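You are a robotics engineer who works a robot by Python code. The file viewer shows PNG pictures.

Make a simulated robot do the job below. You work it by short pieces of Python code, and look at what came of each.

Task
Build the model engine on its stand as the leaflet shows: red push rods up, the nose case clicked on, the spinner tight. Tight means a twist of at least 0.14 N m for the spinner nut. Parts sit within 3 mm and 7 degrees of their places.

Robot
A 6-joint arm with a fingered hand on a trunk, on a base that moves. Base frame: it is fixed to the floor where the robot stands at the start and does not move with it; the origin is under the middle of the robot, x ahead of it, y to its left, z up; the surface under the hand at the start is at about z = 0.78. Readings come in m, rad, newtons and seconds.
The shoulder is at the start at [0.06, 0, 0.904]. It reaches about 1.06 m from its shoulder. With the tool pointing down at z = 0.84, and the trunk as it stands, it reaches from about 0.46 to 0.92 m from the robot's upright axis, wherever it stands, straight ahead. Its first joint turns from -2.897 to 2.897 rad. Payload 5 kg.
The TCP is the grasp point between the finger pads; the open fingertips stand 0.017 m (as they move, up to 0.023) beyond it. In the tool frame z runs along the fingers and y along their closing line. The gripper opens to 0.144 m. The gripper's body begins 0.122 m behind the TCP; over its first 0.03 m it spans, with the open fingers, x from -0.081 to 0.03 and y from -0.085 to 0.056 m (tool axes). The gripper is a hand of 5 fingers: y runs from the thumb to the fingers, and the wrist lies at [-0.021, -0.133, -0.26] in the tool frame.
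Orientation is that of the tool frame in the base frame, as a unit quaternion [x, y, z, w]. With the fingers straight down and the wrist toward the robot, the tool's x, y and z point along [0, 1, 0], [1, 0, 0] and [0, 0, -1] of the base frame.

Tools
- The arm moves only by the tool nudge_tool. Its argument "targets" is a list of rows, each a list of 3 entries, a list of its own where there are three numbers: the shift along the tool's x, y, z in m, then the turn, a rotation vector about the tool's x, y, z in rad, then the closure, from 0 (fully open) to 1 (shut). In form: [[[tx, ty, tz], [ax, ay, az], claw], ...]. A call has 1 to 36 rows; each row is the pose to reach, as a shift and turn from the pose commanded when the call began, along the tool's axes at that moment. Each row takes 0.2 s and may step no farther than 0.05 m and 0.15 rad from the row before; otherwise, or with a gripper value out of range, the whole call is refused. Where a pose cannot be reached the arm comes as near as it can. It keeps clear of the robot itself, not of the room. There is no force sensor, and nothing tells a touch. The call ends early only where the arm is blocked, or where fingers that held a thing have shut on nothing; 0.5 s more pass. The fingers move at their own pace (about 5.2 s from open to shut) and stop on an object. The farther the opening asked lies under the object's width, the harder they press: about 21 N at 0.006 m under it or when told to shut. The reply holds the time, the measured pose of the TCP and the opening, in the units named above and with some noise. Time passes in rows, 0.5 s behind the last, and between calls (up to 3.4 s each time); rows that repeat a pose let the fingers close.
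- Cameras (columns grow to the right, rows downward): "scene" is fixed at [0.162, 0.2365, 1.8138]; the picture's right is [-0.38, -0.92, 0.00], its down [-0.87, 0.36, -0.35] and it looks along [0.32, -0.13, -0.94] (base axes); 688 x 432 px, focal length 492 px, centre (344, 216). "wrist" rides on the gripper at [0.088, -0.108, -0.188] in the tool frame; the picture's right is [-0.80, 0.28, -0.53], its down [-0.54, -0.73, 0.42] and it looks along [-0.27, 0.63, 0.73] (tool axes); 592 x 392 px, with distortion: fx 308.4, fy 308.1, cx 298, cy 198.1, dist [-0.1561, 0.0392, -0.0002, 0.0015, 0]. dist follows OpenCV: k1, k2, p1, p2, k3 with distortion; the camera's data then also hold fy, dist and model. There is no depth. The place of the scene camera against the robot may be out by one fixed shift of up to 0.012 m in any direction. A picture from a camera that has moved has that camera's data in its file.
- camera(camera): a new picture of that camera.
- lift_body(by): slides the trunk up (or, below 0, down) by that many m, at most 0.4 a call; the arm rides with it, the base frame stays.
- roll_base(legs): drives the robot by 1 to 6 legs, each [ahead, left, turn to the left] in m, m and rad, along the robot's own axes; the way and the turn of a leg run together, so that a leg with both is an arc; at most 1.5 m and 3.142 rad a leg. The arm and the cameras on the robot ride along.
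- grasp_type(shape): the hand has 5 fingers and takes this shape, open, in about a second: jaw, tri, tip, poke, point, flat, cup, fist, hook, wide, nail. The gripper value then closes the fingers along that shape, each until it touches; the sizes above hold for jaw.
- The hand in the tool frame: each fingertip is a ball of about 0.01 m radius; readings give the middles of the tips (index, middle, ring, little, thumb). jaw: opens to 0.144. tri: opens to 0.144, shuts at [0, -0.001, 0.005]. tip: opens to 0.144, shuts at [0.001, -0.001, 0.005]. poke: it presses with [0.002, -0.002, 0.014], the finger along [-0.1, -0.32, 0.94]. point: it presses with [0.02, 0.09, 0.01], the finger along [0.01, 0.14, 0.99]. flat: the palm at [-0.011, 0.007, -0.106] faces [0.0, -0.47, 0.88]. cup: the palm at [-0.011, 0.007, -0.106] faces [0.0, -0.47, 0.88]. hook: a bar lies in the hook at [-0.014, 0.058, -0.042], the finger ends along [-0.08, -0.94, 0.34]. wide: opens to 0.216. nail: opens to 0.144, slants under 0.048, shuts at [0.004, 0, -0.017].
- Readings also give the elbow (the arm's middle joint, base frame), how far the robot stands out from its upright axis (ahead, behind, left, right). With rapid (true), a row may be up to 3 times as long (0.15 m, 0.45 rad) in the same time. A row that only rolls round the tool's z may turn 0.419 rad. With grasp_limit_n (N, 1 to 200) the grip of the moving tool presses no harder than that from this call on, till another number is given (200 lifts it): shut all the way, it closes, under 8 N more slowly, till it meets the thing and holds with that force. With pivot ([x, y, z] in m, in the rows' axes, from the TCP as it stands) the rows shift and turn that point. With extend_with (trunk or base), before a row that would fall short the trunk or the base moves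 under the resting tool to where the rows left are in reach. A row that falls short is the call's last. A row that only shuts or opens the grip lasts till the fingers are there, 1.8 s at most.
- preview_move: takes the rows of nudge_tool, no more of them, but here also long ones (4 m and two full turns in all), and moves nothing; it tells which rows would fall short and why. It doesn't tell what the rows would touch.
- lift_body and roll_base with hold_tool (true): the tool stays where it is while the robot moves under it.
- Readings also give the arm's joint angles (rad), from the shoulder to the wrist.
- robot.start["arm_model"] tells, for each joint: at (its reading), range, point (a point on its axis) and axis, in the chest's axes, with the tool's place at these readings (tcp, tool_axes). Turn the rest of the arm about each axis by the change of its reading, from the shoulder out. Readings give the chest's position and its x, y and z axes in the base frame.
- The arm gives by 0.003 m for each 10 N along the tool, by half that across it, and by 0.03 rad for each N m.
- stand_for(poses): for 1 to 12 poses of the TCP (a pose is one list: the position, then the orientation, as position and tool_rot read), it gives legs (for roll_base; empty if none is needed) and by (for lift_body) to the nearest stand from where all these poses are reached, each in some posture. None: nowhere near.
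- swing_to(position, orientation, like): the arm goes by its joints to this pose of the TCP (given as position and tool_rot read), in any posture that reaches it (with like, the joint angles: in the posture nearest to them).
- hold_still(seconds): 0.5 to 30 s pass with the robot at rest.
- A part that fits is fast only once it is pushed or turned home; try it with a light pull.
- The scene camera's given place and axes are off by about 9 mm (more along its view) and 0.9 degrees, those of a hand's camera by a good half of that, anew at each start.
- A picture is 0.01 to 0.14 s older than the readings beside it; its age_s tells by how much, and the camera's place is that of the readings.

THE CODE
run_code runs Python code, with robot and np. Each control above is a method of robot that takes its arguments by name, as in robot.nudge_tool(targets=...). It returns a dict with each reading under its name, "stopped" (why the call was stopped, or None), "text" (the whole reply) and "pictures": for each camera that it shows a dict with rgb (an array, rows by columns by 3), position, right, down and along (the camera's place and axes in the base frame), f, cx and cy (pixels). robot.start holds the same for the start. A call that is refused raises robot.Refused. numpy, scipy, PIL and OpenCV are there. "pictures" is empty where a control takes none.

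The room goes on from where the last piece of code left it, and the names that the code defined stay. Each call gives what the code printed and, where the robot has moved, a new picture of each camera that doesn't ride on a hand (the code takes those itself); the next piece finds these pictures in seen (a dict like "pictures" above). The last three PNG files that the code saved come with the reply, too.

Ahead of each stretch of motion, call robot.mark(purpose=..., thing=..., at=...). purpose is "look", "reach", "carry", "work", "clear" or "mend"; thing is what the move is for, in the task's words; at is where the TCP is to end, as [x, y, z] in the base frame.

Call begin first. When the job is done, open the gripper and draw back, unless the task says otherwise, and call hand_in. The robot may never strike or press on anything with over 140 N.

Request:
begin()

```text
The code runs in /workdir/runs/start0.
time_s: 0.0
position: [0.4136, -0.1897, 1.1081]
tool_rot: [0.707, 0.707, 0.0, 0.0]
gripper_width: 0.1438
shape: jaw
fingertips: [[0.0087, 0.0808, 0.0042], [-0.0159, 0.082, 0.0058], [-0.0393, 0.0825, -0.0005], [-0.0607, 0.0796, -0.0261], [-0.0003, -0.0831, 0.0028]]
joint angles: [0.764, -0.363, 0.0, 1.733, -0.009, 1.548, -1.236]
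elbow: [-0.0039, 0.063, 1.2512]
trunk travel left (down, up): [-0.313, 0.277]
robot x, y, heading: [0.0023, -0.0014, -0.006]
stands out: [0.522, 0.319, 0.319, 0.319]
chest position: [-0.0007, 0.0008, 0.9039]
chest axes: [[1.0, 0.0, -0.0001], [0.0, 1.0, -0.0001], [0.0001, 0.0001, 1.0]]
at 0 s; pictures: scene
```

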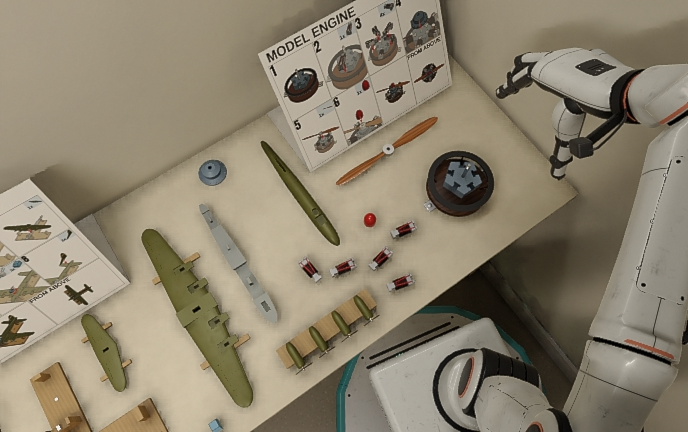

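```python
from PIL import Image
import cv2, json
print(robot.start.keys())
print(robot.start['arm_model'])
s=robot.camera(camera='scene')['pictures']['scene']
w=robot.camera(camera='wrist')['pictures']['wrist']
print({k:v for k,v in s.items() if k!='rgb'})
print({k:v for k,v in w.items() if k!='rgb'})
def crop(p,box,k,name):
    im=Image.fromarray(p['rgb'] if isinstance(p,dict) else p).crop(box)
    im=im.resize((int(im.width*k),int(im.height*k)),Image.LANCZOS); im.save(name)
crop(s,(250,0,470,180),5,'a.png')
crop(s,(280,110,510,310),5,'b.png')
crop(w,(0,0,592,392),2,'c.png')
```

```text
dict_keys(['stopped', 'text', 'time_s', 'position', 'tool_rot', 'gripper_width', 'shape', 'fingertips', 'joint angles', 'elbow', 'trunk travel left (down, up)', 'robot x, y, heading', 'stands out', 'chest position', 'chest axes', 'pictures', 'arm_model'])
{'at': [0.76393, -0.36285, 0.0, 1.73364, -0.00803, 1.54793, -1.23517], 'range': [[-2.86234, 2.86234], [-1.46608, 2.05949], [0.0, 0.0], [0.03491, 2.56563], [-2.86234, 2.86234], [-2.86234, 2.86234], [-3.00197, 3.00197]], 'point': [[0.0599, -0.0001, -0.1714], [0.0599, -0.0001, 0.0002], [0.0327, 0.026, 0.0995], [-0.0044, 0.0614, 0.3448], [0.0829, -0.0222, 0.4093], [0.2803, -0.2113, 0.4647], [0.3225, -0.2114, 0.4088]], 'axis': [[0.0001, 0.0001, -1.0], [0.6918, 0.7221, 0.0001], [0.0, 0.0, 0.0], [0.6918, 0.7221, 0.0001], [0.7077, -0.678, 0.1987], [0.954, 0.2852, 0.0927], [0.6019, -0.0001, -0.7986]], 'slides': [False, False, False, False, False, False, False], 'tcp': [0.4137, -0.1901, 0.2045], 'tool_axes': [[0.0001, 1.0, 0.0], [1.0, -0.0001, 0.0001], [0.0001, 0.0, -1.0]]}
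{'position': array([0.162 , 0.2365, 1.8138]), 'right': array([-0.3847, -0.923 ,  0.    ]), 'down': array([-0.8655,  0.3607, -0.3476]), 'along': array([ 0.3209, -0.1337, -0.9376]), 'f': 491.9, 'cx': 344.0, 'cy': 216.0, 'age_s': 0.092}
{'position': array([ 0.3058, -0.1016,  1.2965]), 'right': array([ 0.2837, -0.7965,  0.5339]), 'down': array([-0.7264, -0.542 , -0.4227]), 'along': array([ 0.6261, -0.2679, -0.7324]), 'f': 308.4, 'cx': 298.0, 'cy': 198.1, 'fy': 308.1, 'dist': array([-0.1561,  0.0392, -0.0002,  0.0015,  0.    ]), 'model': 'radial', 'age_s': 0.056}
at 0 s; pictures: a.png, b.png, c.png
```

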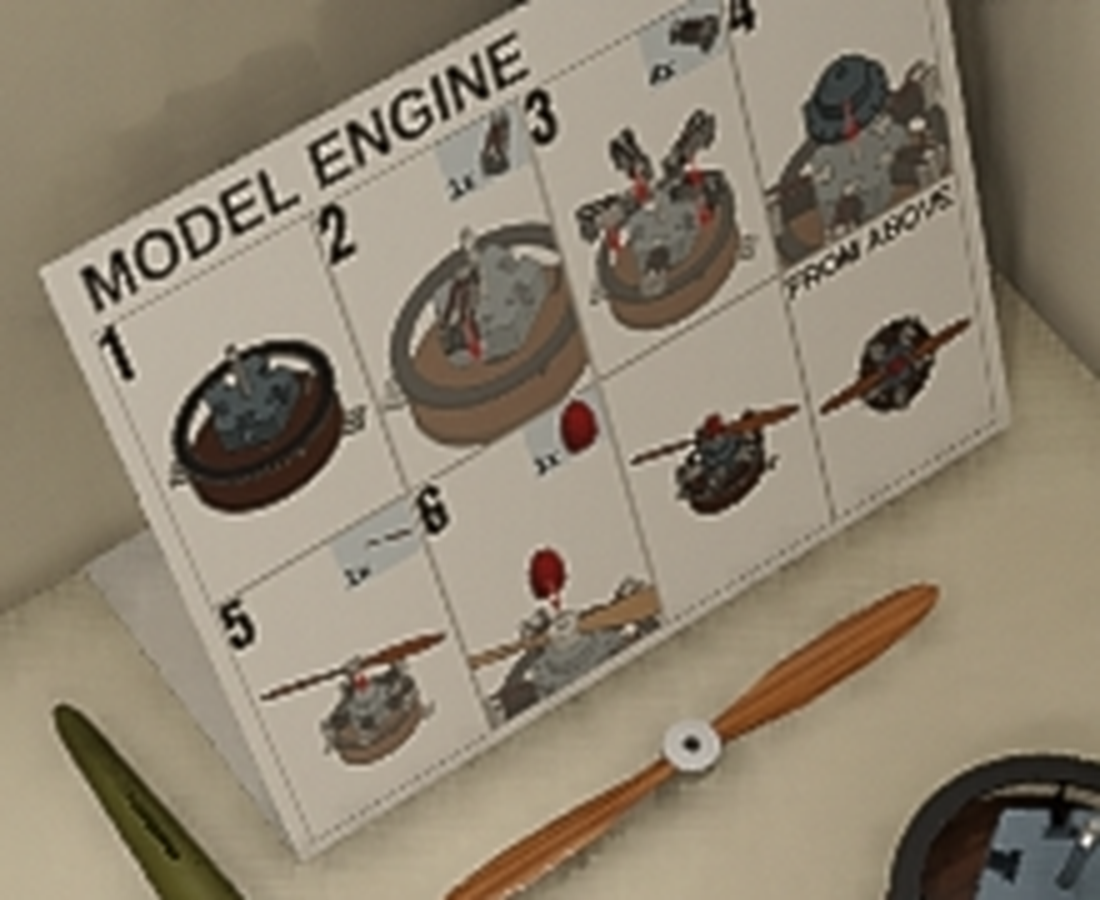

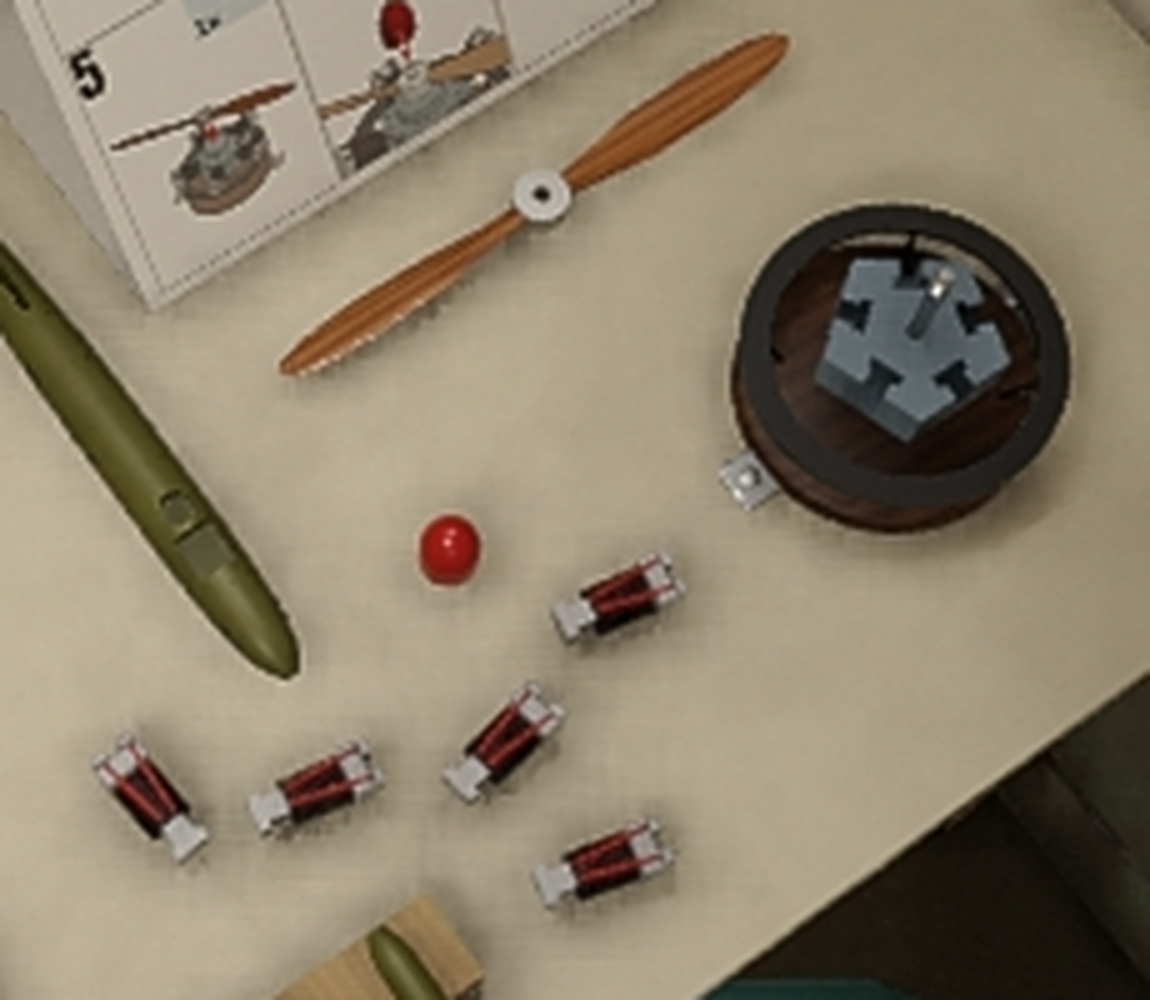

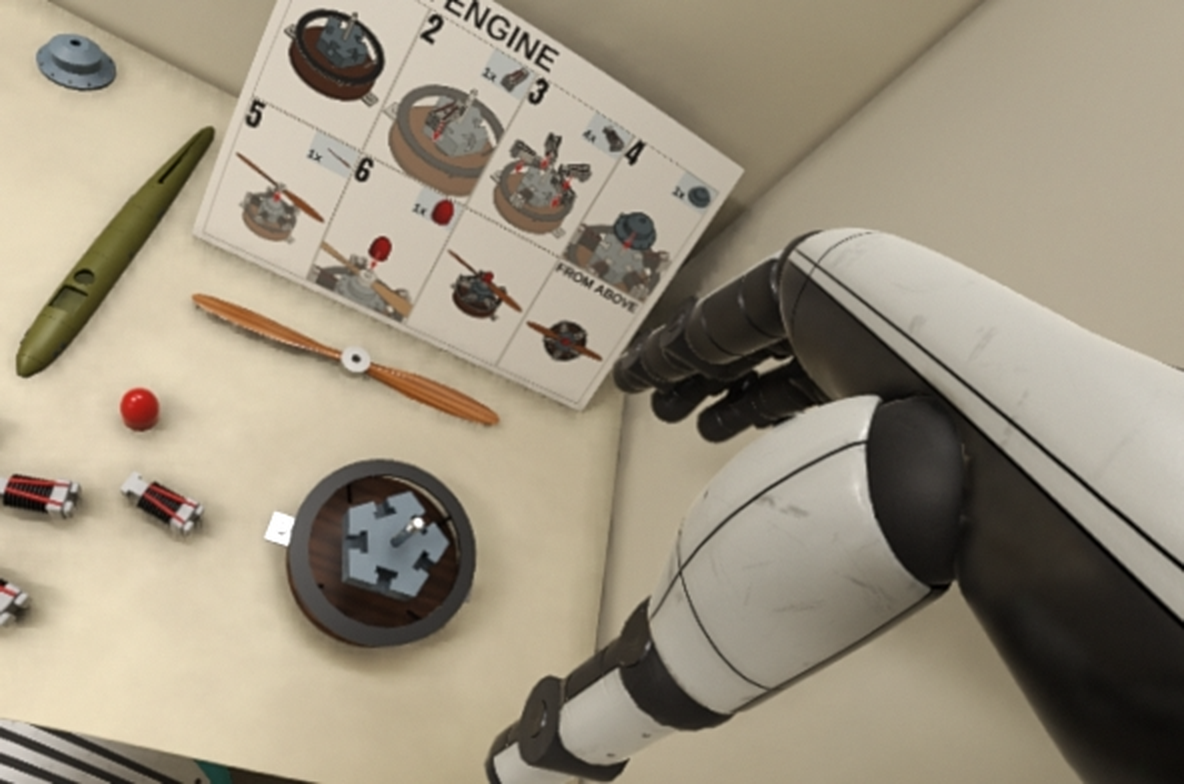

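```python
from scipy.spatial.transform import Rotation as Rot
from scipy.optimize import least_squares
np.set_printoptions(precision=4,suppress=True,linewidth=150)
def snap(cam,n=6):
    ps=[robot.camera(camera=cam)['pictures'][cam] for i in range(n)]
    p=dict(ps[-1]); p['rgb']=np.clip(np.mean([q['rgb'].astype(float) for q in ps],0)+.5,0,255).astype(np.uint8)
    for k in ['position','right','down','along']: p[k]=np.mean([q[k] for q in ps],0)
    return p
def camR(p):
    R=np.array([p['right'],p['down'],p['along']]).T
    u,_,vt=np.linalg.svd(R); return u@vt
def KK(p): return np.array([[p['f'],0,p['cx']],[0,p.get('fy',p['f']),p['cy']],[0,0,1.]])
def DD(p): return np.array(p.get('dist',np.zeros(5)),float)
def proj(p,X):
    X=np.asarray(X,float); sh=X.shape
    Xc=(X.reshape(-1,3)-p['position'])@camR(p)
    x=Xc[:,0]/Xc[:,2]; y=Xc[:,1]/Xc[:,2]; k1,k2,p1,p2,k3=DD(p); r2=x*x+y*y
    g=1+k1*r2+k2*r2*r2+k3*r2**3
    xd=x*g+2*p1*x*y+p2*(r2+2*x*x); yd=y*g+p1*(r2+2*y*y)+2*p2*x*y
    K=KK(p)
    return np.stack([K[0,0]*xd+K[0,2],K[1,1]*yd+K[1,2]],-1).reshape(sh[:-1]+(2,))
def ray(p,uv):
    q=cv2.undistortPointsIter(np.array(uv,float).reshape(-1,1,2),KK(p),DD(p),None,None,(3,100,1e-9)).reshape(2)
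    d=camR(p)@np.array([q[0],q[1],1]); return d/np.linalg.norm(d)
def onz(p,uv,z):
    d=ray(p,uv); return p['position']+d*(z-p['position'][2])/d[2]
def tri(*obs):
    A=np.zeros((3,3));b=np.zeros(3)
    for p,uv in obs:
        d=ray(p,uv);M=np.eye(3)-np.outer(d,d);A+=M;b+=M@p['position']
    X=np.linalg.solve(A,b); return X,[np.round(proj(p,X)-uv,1) for p,uv in obs]
def topview(p,c,half,z,res=0.00025,grid=0.01,name=None,gamma=1.0):
    # picture: up = +x, left = +y
    n=int(2*half/res); i=(np.arange(n)+.5)*res-half
    X=np.stack(np.broadcast_arrays(c[0]-i[:,None],c[1]-i[None,:],z+0*i[:,None]),-1)
    uv=proj(p,X).astype(np.float32)
    im=cv2.remap(p['rgb'],uv[...,0],uv[...,1],cv2.INTER_CUBIC)
    im=(255*(im/255.)**gamma).astype(np.uint8)
    if grid:
        for g in np.arange(np.ceil((c[0]-half)/grid),(c[0]+half)/grid):
            r=int((c[0]+half-g*grid)/res); cv2.line(im,(0,r),(12,r),(0,0,255),1); cv2.putText(im,'%.0f'%(g*grid*1000),(14,r+4),0,0.4,(0,0,255),1)
            for h in np.arange(np.ceil((c[1]-half)/grid),(c[1]+half)/grid):
                cc=int((c[1]+half-h*grid)/res); cv2.circle(im,(cc,r),1,(0,255,255),-1)
        for h in np.arange(np.ceil((c[1]-half)/grid),(c[1]+half)/grid):
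            cc=int((c[1]+half-h*grid)/res); cv2.line(im,(cc,0),(cc,12),(0,0,255),1); cv2.putText(im,'%.0f'%(h*grid*1000),(cc-14,24),0,0.35,(0,0,255),1)
    if name: Image.fromarray(im).save(name)
    return im
S0=snap('scene',12); W0=snap('wrist',12)
for nm,a,b in [('prop hub',(388.3-.5,148.7-.5),(177.8-.5,179.3-.5)),('shaft top',(467.6-.5,166.4-.5),(208.8-.5,261.5-.5)),('spinner',(370-.5,219.7-.5),(69.8-.5,204.3-.5)),('bolt',(429.5-.5,205.5-.5),(139.5-.5,263.5-.5)),('proptipL',(336-.5,183.7-.5),(96.3-.5,149-.5)),('proptipR',(437.8-.5,118-.5),(249.2-.5,210.8-.5))]:
    print(nm,tri((S0,a),(W0,b)))
topview(S0,(0.5,0.1),0.3,0.79,0.0006,0.05,'a.png')
crop(W0,(90,0,380,210),4,'b.png')
crop(W0,(120,215,250,335),8,'c.png')
```

```text
prop hub (array([ 0.6093, -0.0582,  0.8131]), [array([0.1, 3.9]), array([ 4. , -3.1])])
shaft top (array([ 0.4639, -0.1586,  0.9201]), [array([0.7, 3.7]), array([ 3.9, -4.6])])
spinner (array([0.4661, 0.0481, 0.8228]), [array([1.1, 3. ]), array([ 3. , -3.9])])
bolt (array([ 0.444 , -0.0824,  0.8286]), [array([1.5, 3.3]), array([ 2.8, -4.8])])
proptipL (array([0.5763, 0.0827, 0.8069]), [array([0.7, 4.1]), array([ 4.2, -3.8])])
proptipR (array([ 0.6483, -0.2046,  0.7931]), [array([-0.9,  4. ]), array([ 4.3, -2.2])])
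at 0 s; pictures: a.png, b.png, c.png
```

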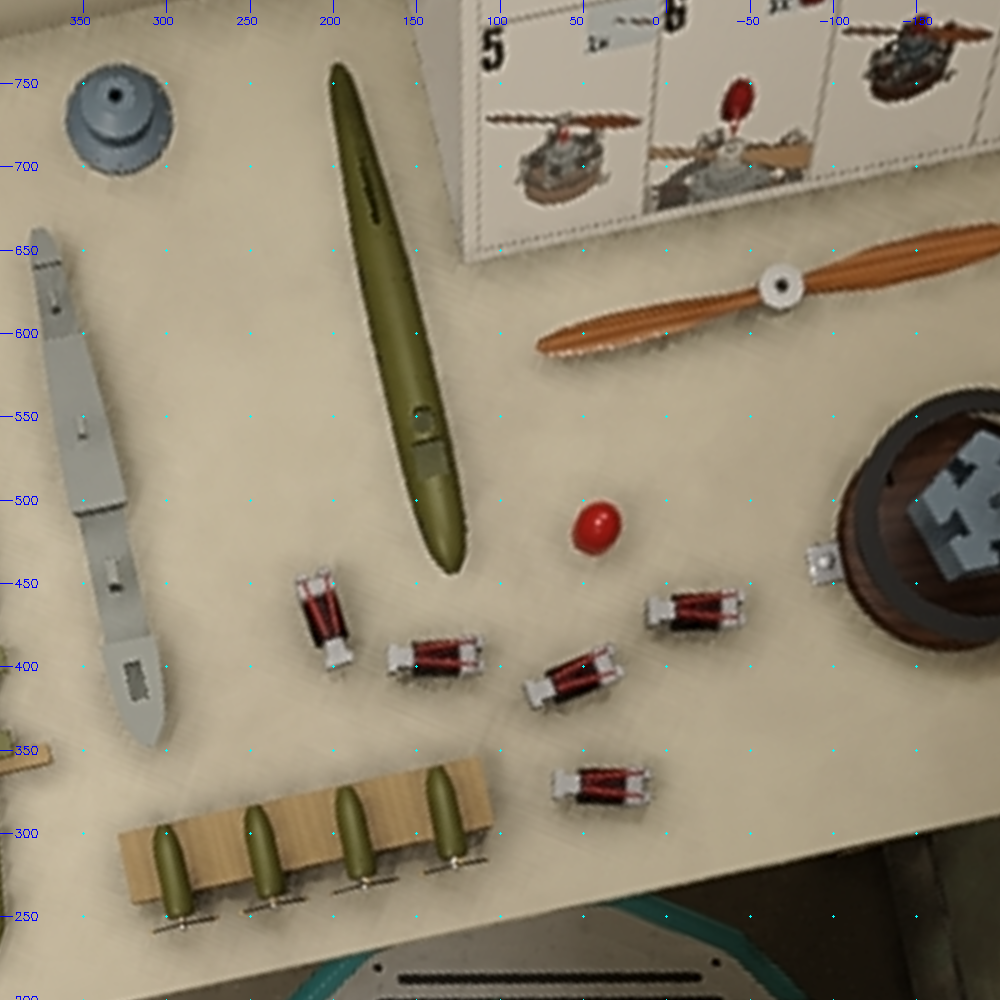

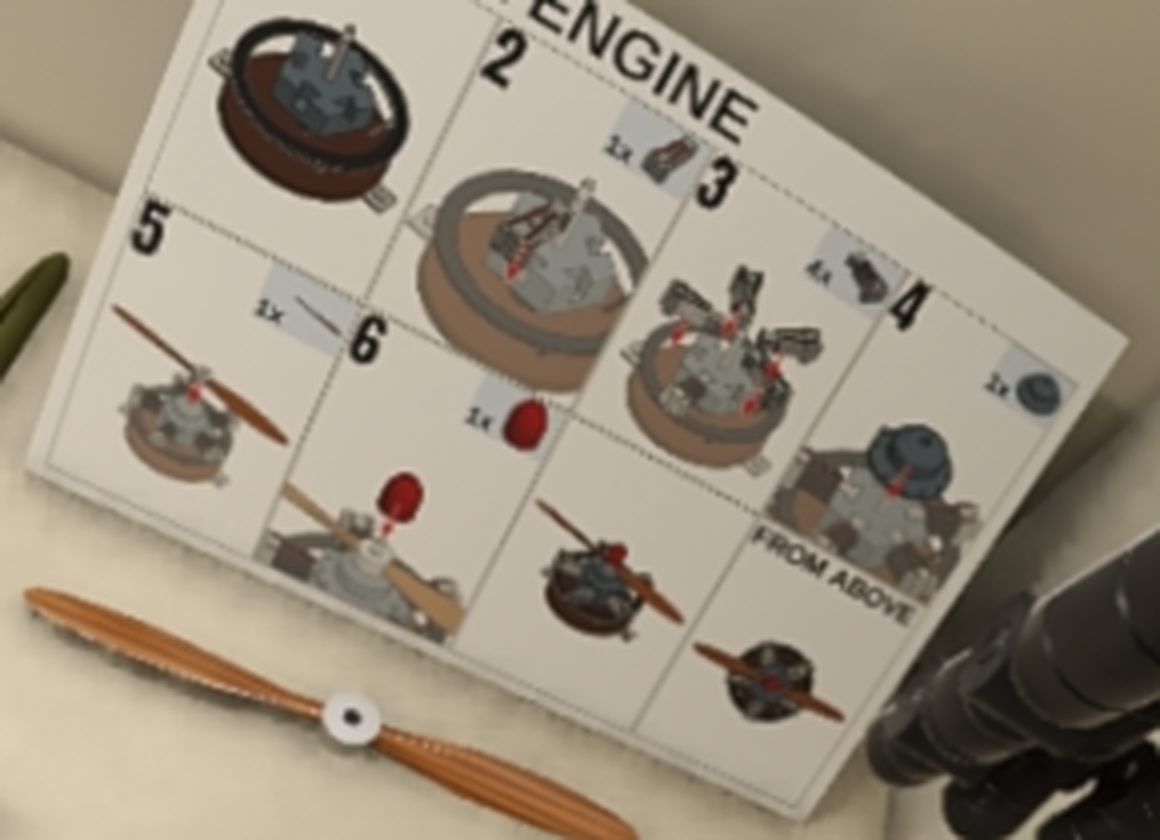

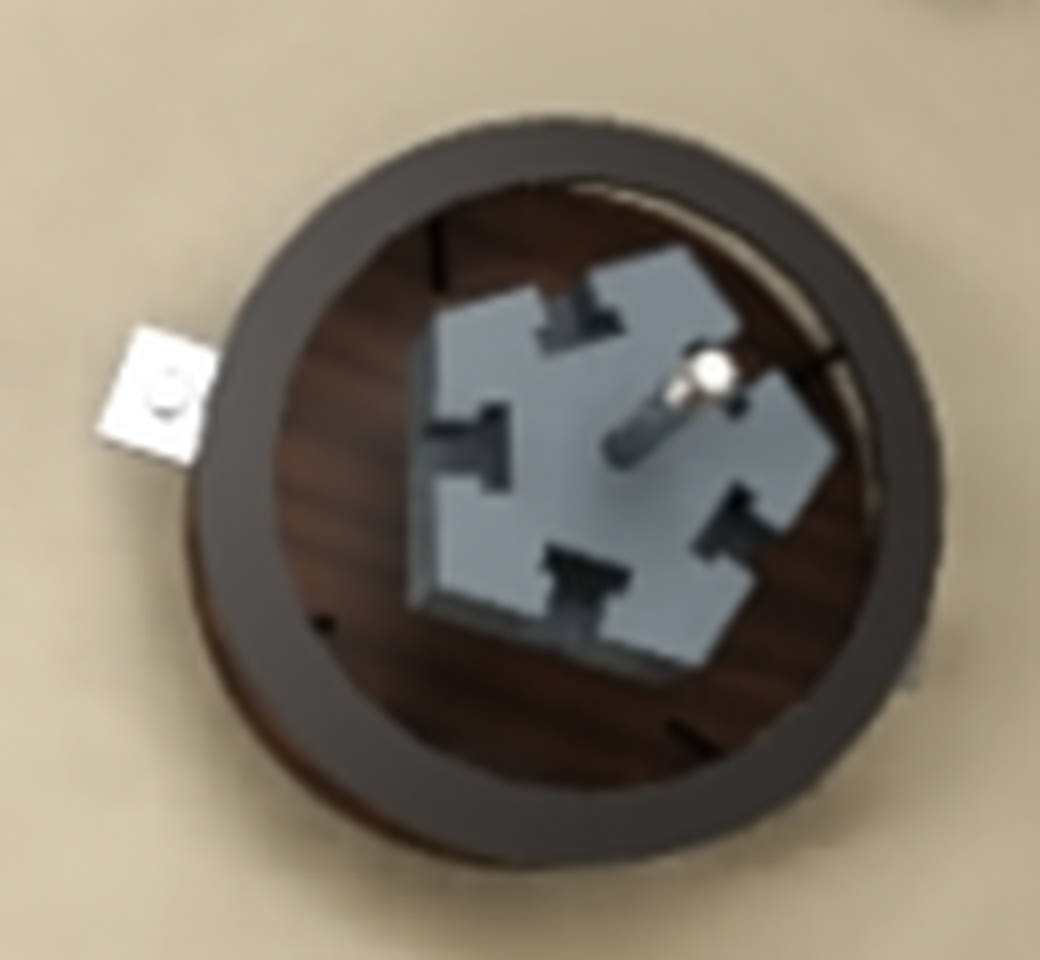

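```python
for nm,uv,z in [('table corner near',(578,193),0.78),('table far r',(455,87),0.78),('table far',(270,110),.78),('table far',(95,212),.78),('table near',(260,425),.78),('floor wall',(492,285),0),('floor wall',(570,383),0)]:
    print(nm,onz(S0,uv,z))
topview(W0,(0.47,-0.165),0.1,0.84,0.0002,0.02,'a.png')
topview(S0,(0.47,-0.165),0.1,0.84,0.0002,0.02,'b.png')
im=(255*(S0['rgb']/255.)**0.6).astype(np.uint8)
crop(im,(380,0,688,432),3,'c.png')
```

```text
table corner near [ 0.3621 -0.4251  0.78  ]
table far r [ 0.7251 -0.2967  0.78  ]
table far [0.8393 0.1495 0.78  ]
table far [0.74   0.6021 0.78  ]
table near [0.1799 0.4053 0.78  ]
floor wall [ 0.316 -0.427  0.   ]
floor wall [-0.0952 -0.5115  0.    ]
at 0 s; pictures: a.png, b.png, c.png
```

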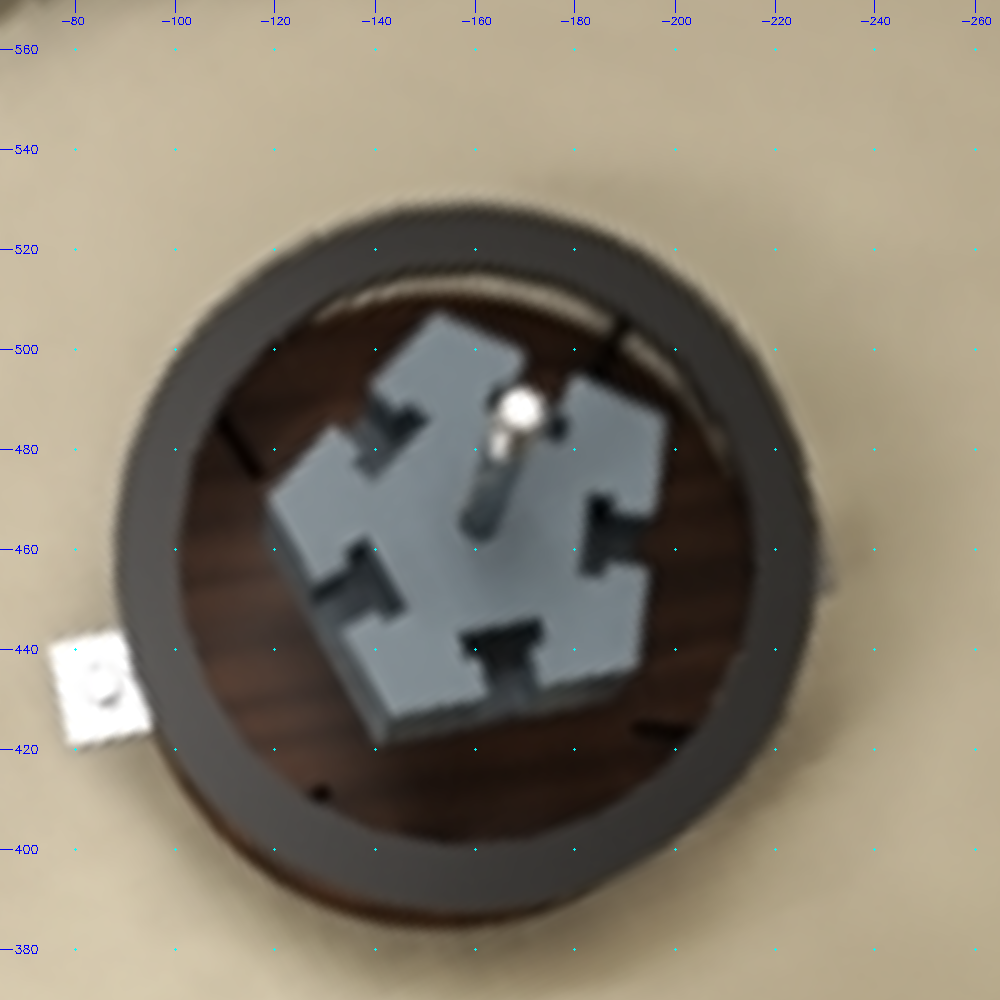

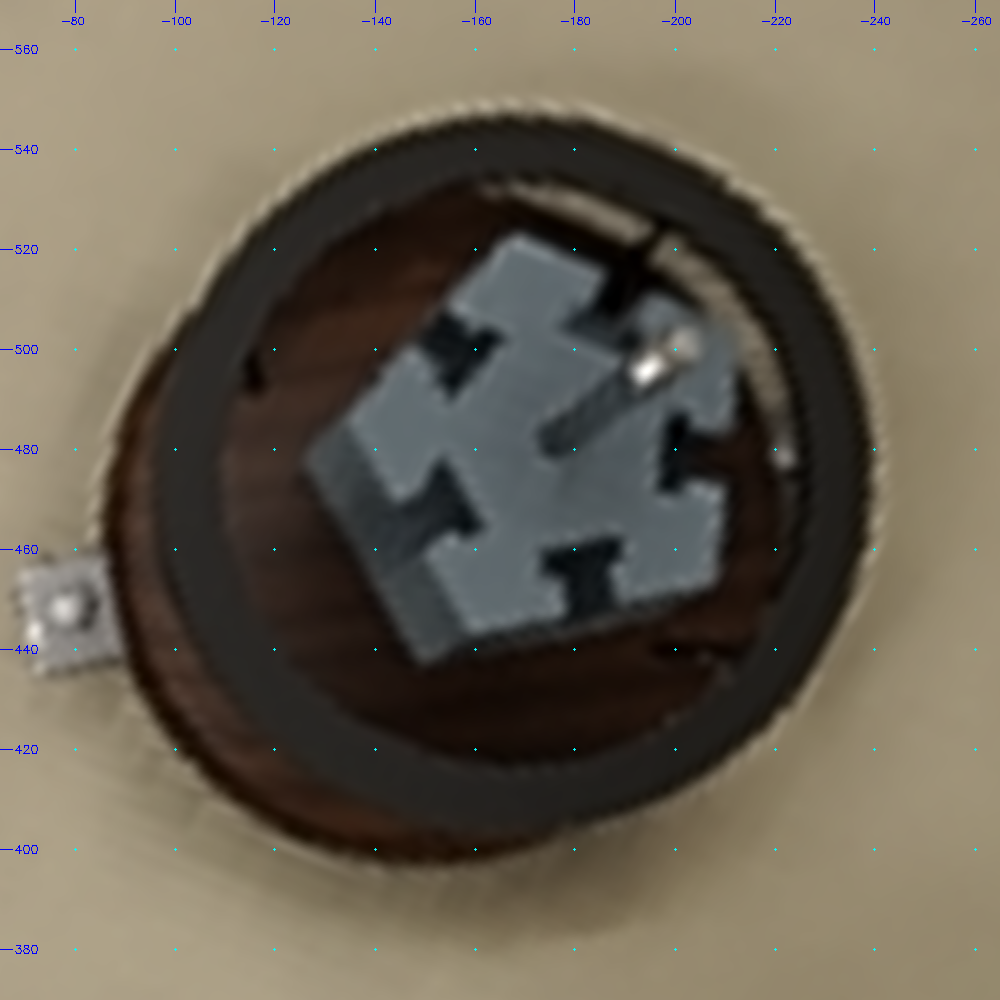

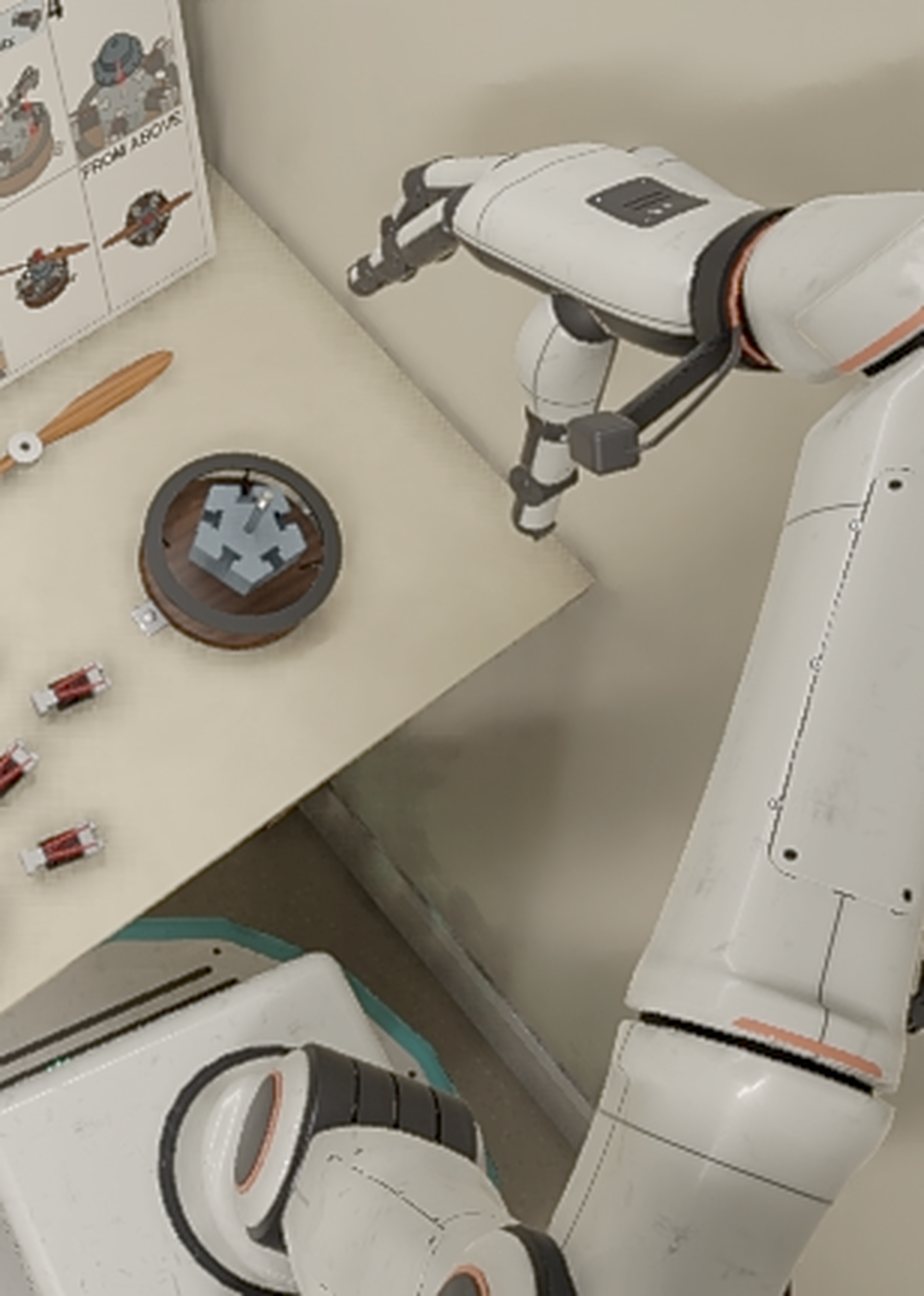

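```python
AM=robot.start['arm_model']
q0=np.array(AM['at']);PT=np.array(AM['point']);AX=np.array(AM['axis']);RG=np.array(AM['range'])
JI=[0,1,3,4,5,6]
def fk(q,pts=False):
    R=np.eye(3);t=np.zeros(3);P=[]
    for j in range(7):
        P.append(R@PT[j]+t)
        if j==2: continue
        Rj=Rot.from_rotvec(AX[j]/np.linalg.norm(AX[j])*(q[j]-q0[j])).as_matrix()
        t=t+R@(PT[j]-Rj@PT[j]);R=R@Rj
    p=R@np.array(AM['tcp'])+t; Rt=R@np.array(AM['tool_axes']).T
    return (p,Rt,np.array(P)) if pts else (p,Rt)
def RD(yaw):
    return Rot.from_euler('z',yaw,degrees=True).as_matrix()@np.array([[0,1,0],[1,0,0],[0,0,-1.]])
def ik(p,R,q,chest):
    def f(x):
        qq=np.zeros(7);qq[JI]=x;a,b=fk(qq)
        return np.r_[a+chest-p,0.3*Rot.from_matrix(b@R.T).as_rotvec()]
    r=least_squares(f,np.clip(np.array(q)[JI],RG[JI,0]+1e-4,RG[JI,1]-1e-4),bounds=(RG[JI,0],RG[JI,1]))
    qq=np.zeros(7);qq[JI]=r.x;return qq,np.linalg.norm(r.fun)
def ikpath(p,yaw,chest):
    q=q0.copy();ps=np.array([0.4136,-0.1897,1.1081]);c0=np.array([0,0,.904]);em=0
    for s in np.linspace(0,1,15):
        q,e=ik(ps+(np.array(p)-ps)*s,RD(yaw*s),q,c0+(chest-c0)*s);em=max(em,e)
    return q,e
E=np.array([0.465,-0.16])
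def u2(a): return np.array([np.cos(np.radians(a)),np.sin(np.radians(a))])
poses=[('C1',[.42,-.01,.795],2),('C2',[.385,.06,.795],22),('C3',[.32,.045,.795],0),('C4',[.395,.145,.795],4),('C5',[.42,.21,.795],-73),('C5b',[.42,.21,.795],107),('nose',[.715,.335,.8],20),('prop',[.615,-.06,.795],12),('spin',[.47,.05,.795],0)]
for a,y in [(-96,-6),(-168,-78),(-24,66),(48,138),(120,-150),(120,30),(48,-42)]:
    poses.append(('slot%d'%a,list(E+.05*u2(a))+[.835],y))
for ch in [(0,0,.904),(0,0,1.1),(-.15,0,.904),(-.12,0,1.05)]:
    print(ch)
    for n,p,y in poses:
        q,e=ikpath(p,y,np.array(ch));print('  ',n,y,np.round(q,2),round(e,4))
print(robot.stand_for(poses=[list(p)+list(Rot.from_matrix(RD(y)).as_quat()) for n,p,y in poses if (n,y) in [('C1',2),('C2',22),('C3',0),('C4',4),('C5',-73),('nose',20),('prop',12),('slot-96',-6),('slot-168',-78),('slot-24',66),('slot120',-150),('slot48',-42)]])['text'])
```

```text
(0, 0, 0.904)
   C1 2 [ 0.16 -0.47  0.    2.57  0.12  0.53 -0.53] 0.0155
   C2 22 [ 0.04 -0.5   0.    2.57  0.28  0.69 -0.93] 0.028
   C3 0 [-0.18 -0.67  0.    2.57 -0.4   0.91  0.02] 0.0735
   C4 4 [-0.51 -0.47  0.    2.57 -0.69  0.62  0.67] 0.0136
   C5 -73 [-0.83  0.13  0.    2.03 -1.05  1.66  1.83] 0.0
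   C5b 107 [-0.21  0.08  0.    2.09  0.33  1.36 -2.4 ] 0.0
   nose 20 [-0.47  0.52  0.    1.47 -0.29  0.6   0.06] 0.0
   prop 12 [ 0.25  0.12  0.    2.04  0.49  0.54 -1.09] 0.0
   spin 0 [-0.1  -0.35  0.    2.51 -0.29  0.4   0.16] 0.0
   slot-96 -6 [ 0.69 -0.21  0.    2.28  0.45  0.7  -1.2 ] 0.0
   slot-168 -78 [ 0.14 -0.31  0.    2.37 -1.06  1.15  1.31] 0.0
   slot-24 66 [ 0.64  0.27  0.    1.74  0.17  1.61 -2.49] 0.0
   slot48 138 [ 0.2   0.31  0.    1.7  -0.39  1.85 -3.  ] 0.1087
   slot120 -150 [ 0.06  0.18  0.    1.86 -1.02  2.04  1.94] 0.0
   slot120 30 [ 0.63 -0.22  0.    2.29  0.46  1.09 -1.87] 0.0
   slot48 -42 [ 0.15 -0.25  0.    2.32 -0.8   0.7   0.84] 0.0
(0, 0, 1.1)
   C1 2 [ 0.17  0.23  0.    2.57  2.45  0.27 -2.77] 0.0479
   C2 22 [ 0.07  0.24  0.    2.57  1.84  0.36 -2.45] 0.0625
   C3 0 [-0.19  0.19  0.    2.57 -1.37  0.14  1.45] 0.1232
   C4 4 [-0.52  0.23  0.    2.57 -2.15  0.36  2.37] 0.0456
   C5 -73 [-0.83  0.51  0.    2.1  -0.98  1.18  2.28] 0.0
   C5b 107 [-0.21  0.48  0.    2.16  0.69  0.97 -2.69] 0.0
   nose 20 [-0.46  0.8   0.    1.55 -0.48  0.19  0.47] 0.0
   prop 12 [ 0.25  0.5   0.    2.12  1.75  0.32 -2.3 ] 0.0
   spin 0 [-0.1   0.25  0.    2.57  0.3  -0.35 -0.03] 0.0119
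   slot-96 -6 [ 0.69  0.21  0.    2.43  1.66  0.4  -2.36] 0.0
   slot-168 -78 [ 0.14  0.15  0.    2.53 -1.46  0.73  2.16] 0.0
   slot-24 66 [ 0.64  0.56  0.    1.87  0.42  1.21 -2.63] 0.0
   slot48 138 [ 0.23  0.62  0.    1.74 -0.25  1.49 -3.  ] 0.0791
   slot120 -150 [ 0.06  0.49  0.    1.98 -0.79  1.48  2.34] 0.0
   slot120 30 [ 0.63  0.21  0.    2.44  1.1   0.71 -2.47] 0.0
   slot48 -42 [ 0.15  0.19  0.    2.47 -1.89  0.4   2.19] 0.0
(-0.15, 0, 0.904)
   C1 2 [ 0.09 -0.05  0.    2.23  0.15  0.38 -0.43] 0.0
   C2 22 [ 0.03 -0.1   0.    2.29  0.5   0.49 -1.04] 0.0
   C3 0 [-0.09 -0.35  0.    2.51 -0.25  0.4   0.11] 0.0
   C4 4 [-0.31 -0.07  0.    2.26 -0.53  0.41  0.5 ] 0.0
   C5 -73 [-0.63  0.41  0.    1.64 -1.11  1.64  1.63] 0.0
   C5b 107 [-0.15  0.46  0.    1.58  0.22  1.53 -2.41] 0.0
   nose 20 [-0.37  1.05  0.    0.58 -0.29  1.01 -0.24] 0.0
   prop 12 [ 0.19  0.49  0.    1.52  0.28  0.65 -0.88] 0.0
   spin 0 [-0.07  0.08  0.    2.09 -0.22  0.38  0.08] 0.0
   slot-96 -6 [ 0.48  0.13  0.    1.92  0.3   0.61 -0.86] 0.0
   slot-168 -78 [ 0.1   0.11  0.    1.94 -1.07  1.19  1.32] 0.0
   slot-24 66 [ 0.5   0.63  0.    1.21  0.14  1.68 -2.31] 0.0
   slot48 138 [ 0.18  0.64  0.    1.19 -0.39  1.98 -3.  ] 0.1178
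   slot120 -150 [ 0.05  0.6   0.    1.26 -1.19  2.31  1.72] 0.0
   slot120 30 [ 0.44  0.14  0.    1.91  0.47  0.98 -1.66] 0.0
   slot48 -42 [ 0.1   0.16  0.    1.88 -0.82  0.75  0.85] 0.0
(-0.12, 0, 1.05)
   C1 2 [ 0.1   0.2   0.    2.41  2.46  0.16 -2.65] 0.0
   C2 22 [ 0.03  0.16  0.    2.47  1.85  0.3  -2.35] 0.0
   C3 0 [-0.1   0.05  0.    2.57  1.05 -0.08 -0.94] 0.0365
   C4 4 [-0.34  0.19  0.    2.43 -2.19  0.22  2.3 ] 0.0
   C5 -73 [-0.67  0.57  0.    1.81 -1.04  1.33  1.98] 0.0
   C5b 107 [-0.16  0.6   0.    1.77  0.44  1.21 -2.53] 0.0
   nose 20 [-0.39  1.03  0.    0.99 -0.19  0.56 -0.07] 0.0
   prop 12 [ 0.19  0.63  0.    1.72  0.82  0.35 -1.3 ] 0.0
   spin 0 [-0.07  0.3   0.    2.27  0.61 -0.09 -0.5 ] 0.0
   slot-96 -6 [ 0.51  0.3   0.    2.12  1.05  0.31 -1.52] 0.0
   slot-168 -78 [ 0.1   0.27  0.    2.16 -1.22  0.88  1.78] 0.0
   slot-24 66 [ 0.53  0.7   0.    1.47  0.32  1.37 -2.42] 0.0
   slot48 138 [ 0.19  0.77  0.    1.33 -0.31  1.73 -3.  ] 0.0916
   slot120 -150 [ 0.05  0.67  0.    1.53 -0.91  1.83  2.11] 0.0
   slot120 30 [ 0.47  0.3   0.    2.12  0.87  0.72 -2.04] 0.0
   slot48 -42 [ 0.11  0.31  0.    2.1  -1.24  0.46  1.5 ] 0.0
legs: [[0.0, -0.075, 0.0], [0.0, 0.0, -0.524]]
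by: -0.1
at 0 s; pictures: scene
```

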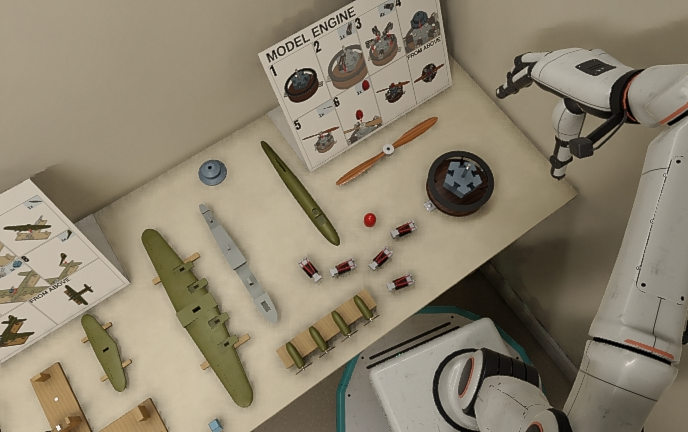

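```python
for ch in [(0,0,.80),(0,0,.75),(0,0,.72)]:
    print(ch)
    for n,p,y in poses:
        q,e=ikpath(p,y,np.array(ch));print('  ',n,y,np.round(q,2),round(e,4))
cmdP=np.array(robot.start['position']);cmdR=Rot.from_quat(robot.start['tool_rot']).as_matrix()
def row(p,R,c): return [list(map(float,cmdR.T@(np.array(p)-cmdP))),list(map(float,Rot.from_matrix(cmdR.T@R).as_rotvec())),float(c)]
for n,p,y in poses:
    r=robot.preview_move(targets=[row(np.array(p)+[0,0,.1],RD(y),0),row(p,RD(y),0)])
    print(n,y,r['text'])
```

```text
0.05 -0.71  0.    2.35  0.02  1.09 -0.84] 0.0
   C3 0 [-0.19 -0.99  0.    2.47 -0.46  1.22 -0.12] 0.0
   C4 4 [-0.51 -0.64  0.    2.31 -0.62  1.05  0.29] 0.0
   C5 -73 [-0.83 -0.    0.    1.79 -1.27  2.1   1.41] 0.0
   C5b 107 [-0.21 -0.05  0.    1.84  0.11  1.74 -2.31] 0.0
   nose 20 [-0.47  0.45  0.    1.2  -0.36  1.   -0.11] 0.0
   prop 12 [ 0.25 -0.02  0.    1.8   0.13  0.93 -0.89] 0.0
   spin 0 [-0.1  -0.49  0.    2.22 -0.33  0.9  -0.09] 0.0
   slot-96 -6 [ 0.69 -0.31  0.    1.98  0.12  1.11 -1.04] 0.0
   slot-168 -78 [ 0.14 -0.4   0.    2.06 -1.08  1.54  0.89] 0.0
   slot-24 66 [ 0.64  0.2   0.    1.46 -0.04  2.01 -2.46] 0.0
   slot48 138 [ 0.18  0.15  0.    1.54 -0.49  2.13 -3.  ] 0.1449
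   slot120 -150 [ 0.06  0.1   0.    1.57 -1.49  2.67  1.37] 0.0
   slot120 30 [ 0.63 -0.31  0.    1.99  0.2   1.47 -1.72] 0.0
   slot48 -42 [ 0.15 -0.35  0.    2.01 -0.72  1.12  0.43] 0.0
(0, 0, 0.72)
   C1 2 [ 0.16 -0.64  0.    2.24 -0.14  1.07 -0.53] 0.0
   C2 22 [ 0.05 -0.71  0.    2.27 -0.02  1.17 -0.84] 0.0
   C3 0 [-0.19 -0.97  0.    2.38 -0.48  1.29 -0.15] 0.0
   C4 4 [-0.51 -0.63  0.    2.23 -0.63  1.13  0.24] 0.0
   C5 -73 [-0.83 -0.01  0.    1.72 -1.33  2.2   1.31] 0.0
   C5b 107 [-0.21 -0.06  0.    1.78  0.07  1.82 -2.3 ] 0.0
   nose 20 [-0.47  0.46  0.    1.11 -0.38  1.09 -0.15] 0.0
   prop 12 [ 0.25 -0.02  0.    1.74  0.09  1.01 -0.88] 0.0
   spin 0 [-0.1  -0.5   0.    2.15 -0.35  0.99 -0.13] 0.0
   slot-96 -6 [ 0.69 -0.3   0.    1.91  0.07  1.19 -1.03] 0.0
   slot-168 -78 [ 0.14 -0.39  0.    1.98 -1.1   1.61  0.81] 0.0
   slot-24 66 [ 0.64  0.2   0.    1.38 -0.08  2.1  -2.47] 0.0
   slot48 138 [ 0.18  0.13  0.    1.5  -0.51  2.18 -3.  ] 0.1532
   slot120 -150 [ 0.06  0.1   0.    1.51 -1.69  2.86  1.16] 0.0018
   slot120 30 [ 0.63 -0.31  0.    1.91  0.15  1.55 -1.71] 0.0
   slot48 -42 [ 0.15 -0.34  0.    1.94 -0.73  1.2   0.37] 0.0
C1 2 would fall short: row 1, 2 (row 1: the arm would meet the robot's body; short by 0.242 m and 0.035 rad; no clear posture reaches the last pose from here; it does with the base 0.0 m ahead and 0.1 to the left; it does with the tool turned by [-0.017, 0.262, 0.0] rad about the base axes; with extend_with the robot looks for a place from which the rows are in reach)
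fingertips at the last pose, as now bent (base frame): [[0.501, 0.002, 0.79], [0.503, -0.023, 0.789], [0.505, -0.046, 0.795], [0.502, -0.068, 0.821], [0.337, -0.013, 0.792]]
C2 22 would fall short: row 1, 2 (row 1: the arm would meet the robot's body; short by 0.293 m and 0.349 rad; no clear posture reaches the last pose from here; it does with the base -0.071 m ahead and 0.071 to the left; it does with the tool turned by [-0.105, 0.244, 0.0] rad about the base axes; with extend_with the robot looks for a place from which the rows are in reach)
fingertips at the last pose, as now bent (base frame): [[0.457, 0.098, 0.79], [0.467, 0.076, 0.789], [0.477, 0.055, 0.795], [0.482, 0.033, 0.821], [0.308, 0.029, 0.792]]
C3 0 would fall short: row 1, 2 (row 1: the arm would meet the robot's body; short by 0.304 m and 0.0 rad; no clear posture reaches the last pose from here; it does with the base 0.071 m ahead and -0.071 to the left and the trunk moved by -0.15; it does with the tool turned by [0.0, 0.524, 0.0] rad about the base axes; with extend_with the robot looks for a place from which the rows are in reach)
fingertips at the last pose, as now bent (base frame): [[0.401, 0.054, 0.79], [0.402, 0.029, 0.789], [0.403, 0.006, 0.795], [0.4, -0.016, 0.821], [0.237, 0.045, 0.792]]
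C4 4 would fall short: row 1, 2 (row 1: the arm would meet the robot's body; short by 0.366 m and 0.07 rad; no clear posture reaches the last pose from here; it does with the base -0.071 m ahead and 0.071 to the left; it does with the tool turned by [-0.017, 0.262, 0.0] rad about the base axes; with extend_with the robot looks for a place from which the rows are in reach)
fingertips at the last pose, as now bent (base frame): [[0.475, 0.159, 0.79], [0.478, 0.134, 0.789], [0.481, 0.112, 0.795], [0.479, 0.089, 0.821], [0.312, 0.139, 0.792]]
C5 -73 would fall short: row 1, 2 (row 1: the arm would meet the robot's body; short by 0.432 m and 1.222 rad; another posture of the arm reaches the last pose; with extend_with the robot looks for a place from which the rows are in reach)
fingertips at the last pose, as now bent (base frame): [[0.453, 0.135, 0.79], [0.429, 0.127, 0.789], [0.407, 0.119, 0.795], [0.385, 0.115, 0.821], [0.396, 0.289, 0.792]]
C5b 107 would fall short: row 1, 2 (row 1: the arm would meet the robot's body; short by 0.356 m and 1.466 rad; another posture of the arm reaches the last pose; with extend_with the robot looks for a place from which the rows are in reach)
fingertips at the last pose, as now bent (base frame): [[0.388, 0.285, 0.79], [0.412, 0.293, 0.789], [0.433, 0.3, 0.795], [0.455, 0.304, 0.821], [0.445, 0.13, 0.792]]
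nose 20 every row is in reach
fingertips at the last pose, as now bent (base frame): [[0.788, 0.371, 0.795], [0.798, 0.348, 0.794], [0.807, 0.326, 0.8], [0.811, 0.305, 0.826], [0.637, 0.306, 0.797]]
prop 12 every row is in reach
fingertips at the last pose, as now bent (base frame): [[0.693, -0.035, 0.79], [0.699, -0.059, 0.789], [0.705, -0.081, 0.795], [0.706, -0.103, 0.821], [0.534, -0.078, 0.792]]
spin 0 would fall short: row 1, 2 (row 1: the arm would meet the robot's body; short by 0.286 m and 0.0 rad; another posture of the arm reaches the last pose; with extend_with the robot looks for a place from which the rows are in reach)
fingertips at the last pose, as now bent (base frame): [[0.551, 0.059, 0.79], [0.552, 0.034, 0.789], [0.553, 0.011, 0.795], [0.55, -0.011, 0.821], [0.387, 0.05, 0.792]]
slot-96 -6 every row is in reach
fingertips at the last pose, as now bent (base frame): [[0.542, -0.21, 0.83], [0.54, -0.234, 0.829], [0.538, -0.257, 0.835], [0.533, -0.279, 0.861], [0.377, -0.201, 0.832]]
slot-168 -78 would fall short: row 1, 2 (row 1: the arm would meet the robot's body; short by 0.154 m and 1.187 rad; another posture of the arm reaches the last pose; with extend_with the robot looks for a place from which the rows are in reach)
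fingertips at the last pose, as now bent (base frame): [[0.442, -0.248, 0.83], [0.418, -0.254, 0.829], [0.395, -0.26, 0.835], [0.373, -0.262, 0.861], [0.399, -0.09, 0.832]]
slot-24 66 every row is in reach
fingertips at the last pose, as now bent (base frame): [[0.536, -0.103, 0.83], [0.559, -0.112, 0.829], [0.58, -0.121, 0.835], [0.599, -0.132, 0.861], [0.477, -0.256, 0.832]]
slot48 138 would fall short: row 1, 2 (row 1: joint 6 at its end (1 is at the shoulder); short by 0.064 m and 0.785 rad; another posture of the arm reaches the last pose; with extend_with the robot looks for a place from which the rows are in reach)
fingertips at the last pose, as now bent (base frame): [[0.433, -0.076, 0.83], [0.448, -0.056, 0.829], [0.463, -0.039, 0.835], [0.48, -0.024, 0.861], [0.56, -0.179, 0.832]]
slot120 -150 would fall short: row 1, 2 (row 1: the arm would meet the robot's body; short by 0.177 m and 2.443 rad; another posture of the arm reaches the last pose; with extend_with the robot looks for a place from which the rows are in reach)
fingertips at the last pose, as now bent (base frame): [[0.375, -0.165, 0.83], [0.361, -0.144, 0.829], [0.349, -0.125, 0.835], [0.34, -0.104, 0.861], [0.512, -0.076, 0.832]]
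slot120 30 every row is in reach
fingertips at the last pose, as now bent (base frame): [[0.506, -0.069, 0.83], [0.519, -0.09, 0.829], [0.532, -0.109, 0.835], [0.54, -0.13, 0.861], [0.368, -0.158, 0.832]]
slot48 -42 would fall short: row 1, 2 (row 1: the arm would meet the robot's body; short by 0.161 m and 0.576 rad; another posture of the arm reaches the last pose; with extend_with the robot looks for a place from which the rows are in reach)
fingertips at the last pose, as now bent (base frame): [[0.565, -0.171, 0.83], [0.549, -0.19, 0.829], [0.534, -0.208, 0.835], [0.517, -0.222, 0.861], [0.437, -0.068, 0.832]]
at 0 s; pictures: scene
```

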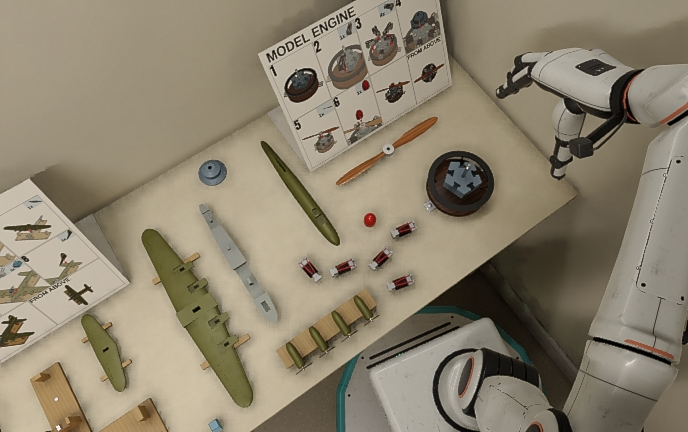

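```python
chest=np.array(robot.start['chest position'])
import re
for q1 in [0.9,0.6,0.3,0.1,-0.1,-0.3,-0.6,-0.9]:
    rows=[];qs=[]
    qa=q0.copy();qa[1]=0.2;qa[3]=1.8
    qb=qa.copy();qb[0]=q1
    L=[(q0+qa)/2,qa]+[qa+(qb-qa)*s for s in np.linspace(.2,1,5)]
    for v in np.arange(0.15,-1.01,-0.05):
        q=qb.copy();q[1]=v;q[3]=1.8+(0.2-v)*.5;L.append(q)
    for q in L:
        p,R=fk(q);rows.append(row(p+chest,R,0))
    t=robot.preview_move(targets=rows)['text']
    m=re.search(r'row (\d+)',t)
    print(q1,L[int(m.group(1))-1][1] if m else None,t[:150])
```

```text
0.9 -0.45000000000000007 would fall short: row 20, 21, 22, 23, 24, 25, 26, 27, 28, 29, 30, 31 (row 20: the arm would meet the robot's body; short by 0.004 m and 0.017 rad; no 
0.6 -0.45000000000000007 would fall short: row 20, 21, 22, 23, 24, 25, 26, 27, 28, 29, 30, 31 (row 20: the arm would meet the robot's body; short by 0.008 m and 0.017 rad; no 
0.3 -0.5 would fall short: row 21, 22, 23, 24, 25, 26, 27, 28, 29, 30, 31 (row 21: the arm would meet the robot's body; short by 0.004 m and 0.017 rad; no clea
0.1 -0.55 would fall short: row 22, 23, 24, 25, 26, 27, 28, 29, 30, 31 (row 22: the arm would meet the robot's body; short by 0.013 m and 0.035 rad; no clear po
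-0.1 -0.55 would fall short: row 22, 23, 24, 25, 26, 27, 28, 29, 30, 31 (row 22: the arm would meet the robot's body; short by 0.014 m and 0.035 rad; no clear po
-0.3 -0.5 would fall short: row 21, 22, 23, 24, 25, 26, 27, 28, 29, 30, 31 (row 21: the arm would meet the robot's body; short by 0.004 m and 0.017 rad; no clea
-0.6 -0.55 would fall short: row 22, 23, 24, 25, 26, 27, 28, 29, 30, 31 (row 22: the arm would meet the robot's body; short by 0.009 m and 0.017 rad; no clear po
-0.9 None every row is in reach
fingertips at the last pose, as now bent (base frame): [[0.08, 0.3, 0.968], [0.105, 0.303, 0.966], [0.128, 0.306, 0.972], [0.15,
at 0 s; pictures: scene
```

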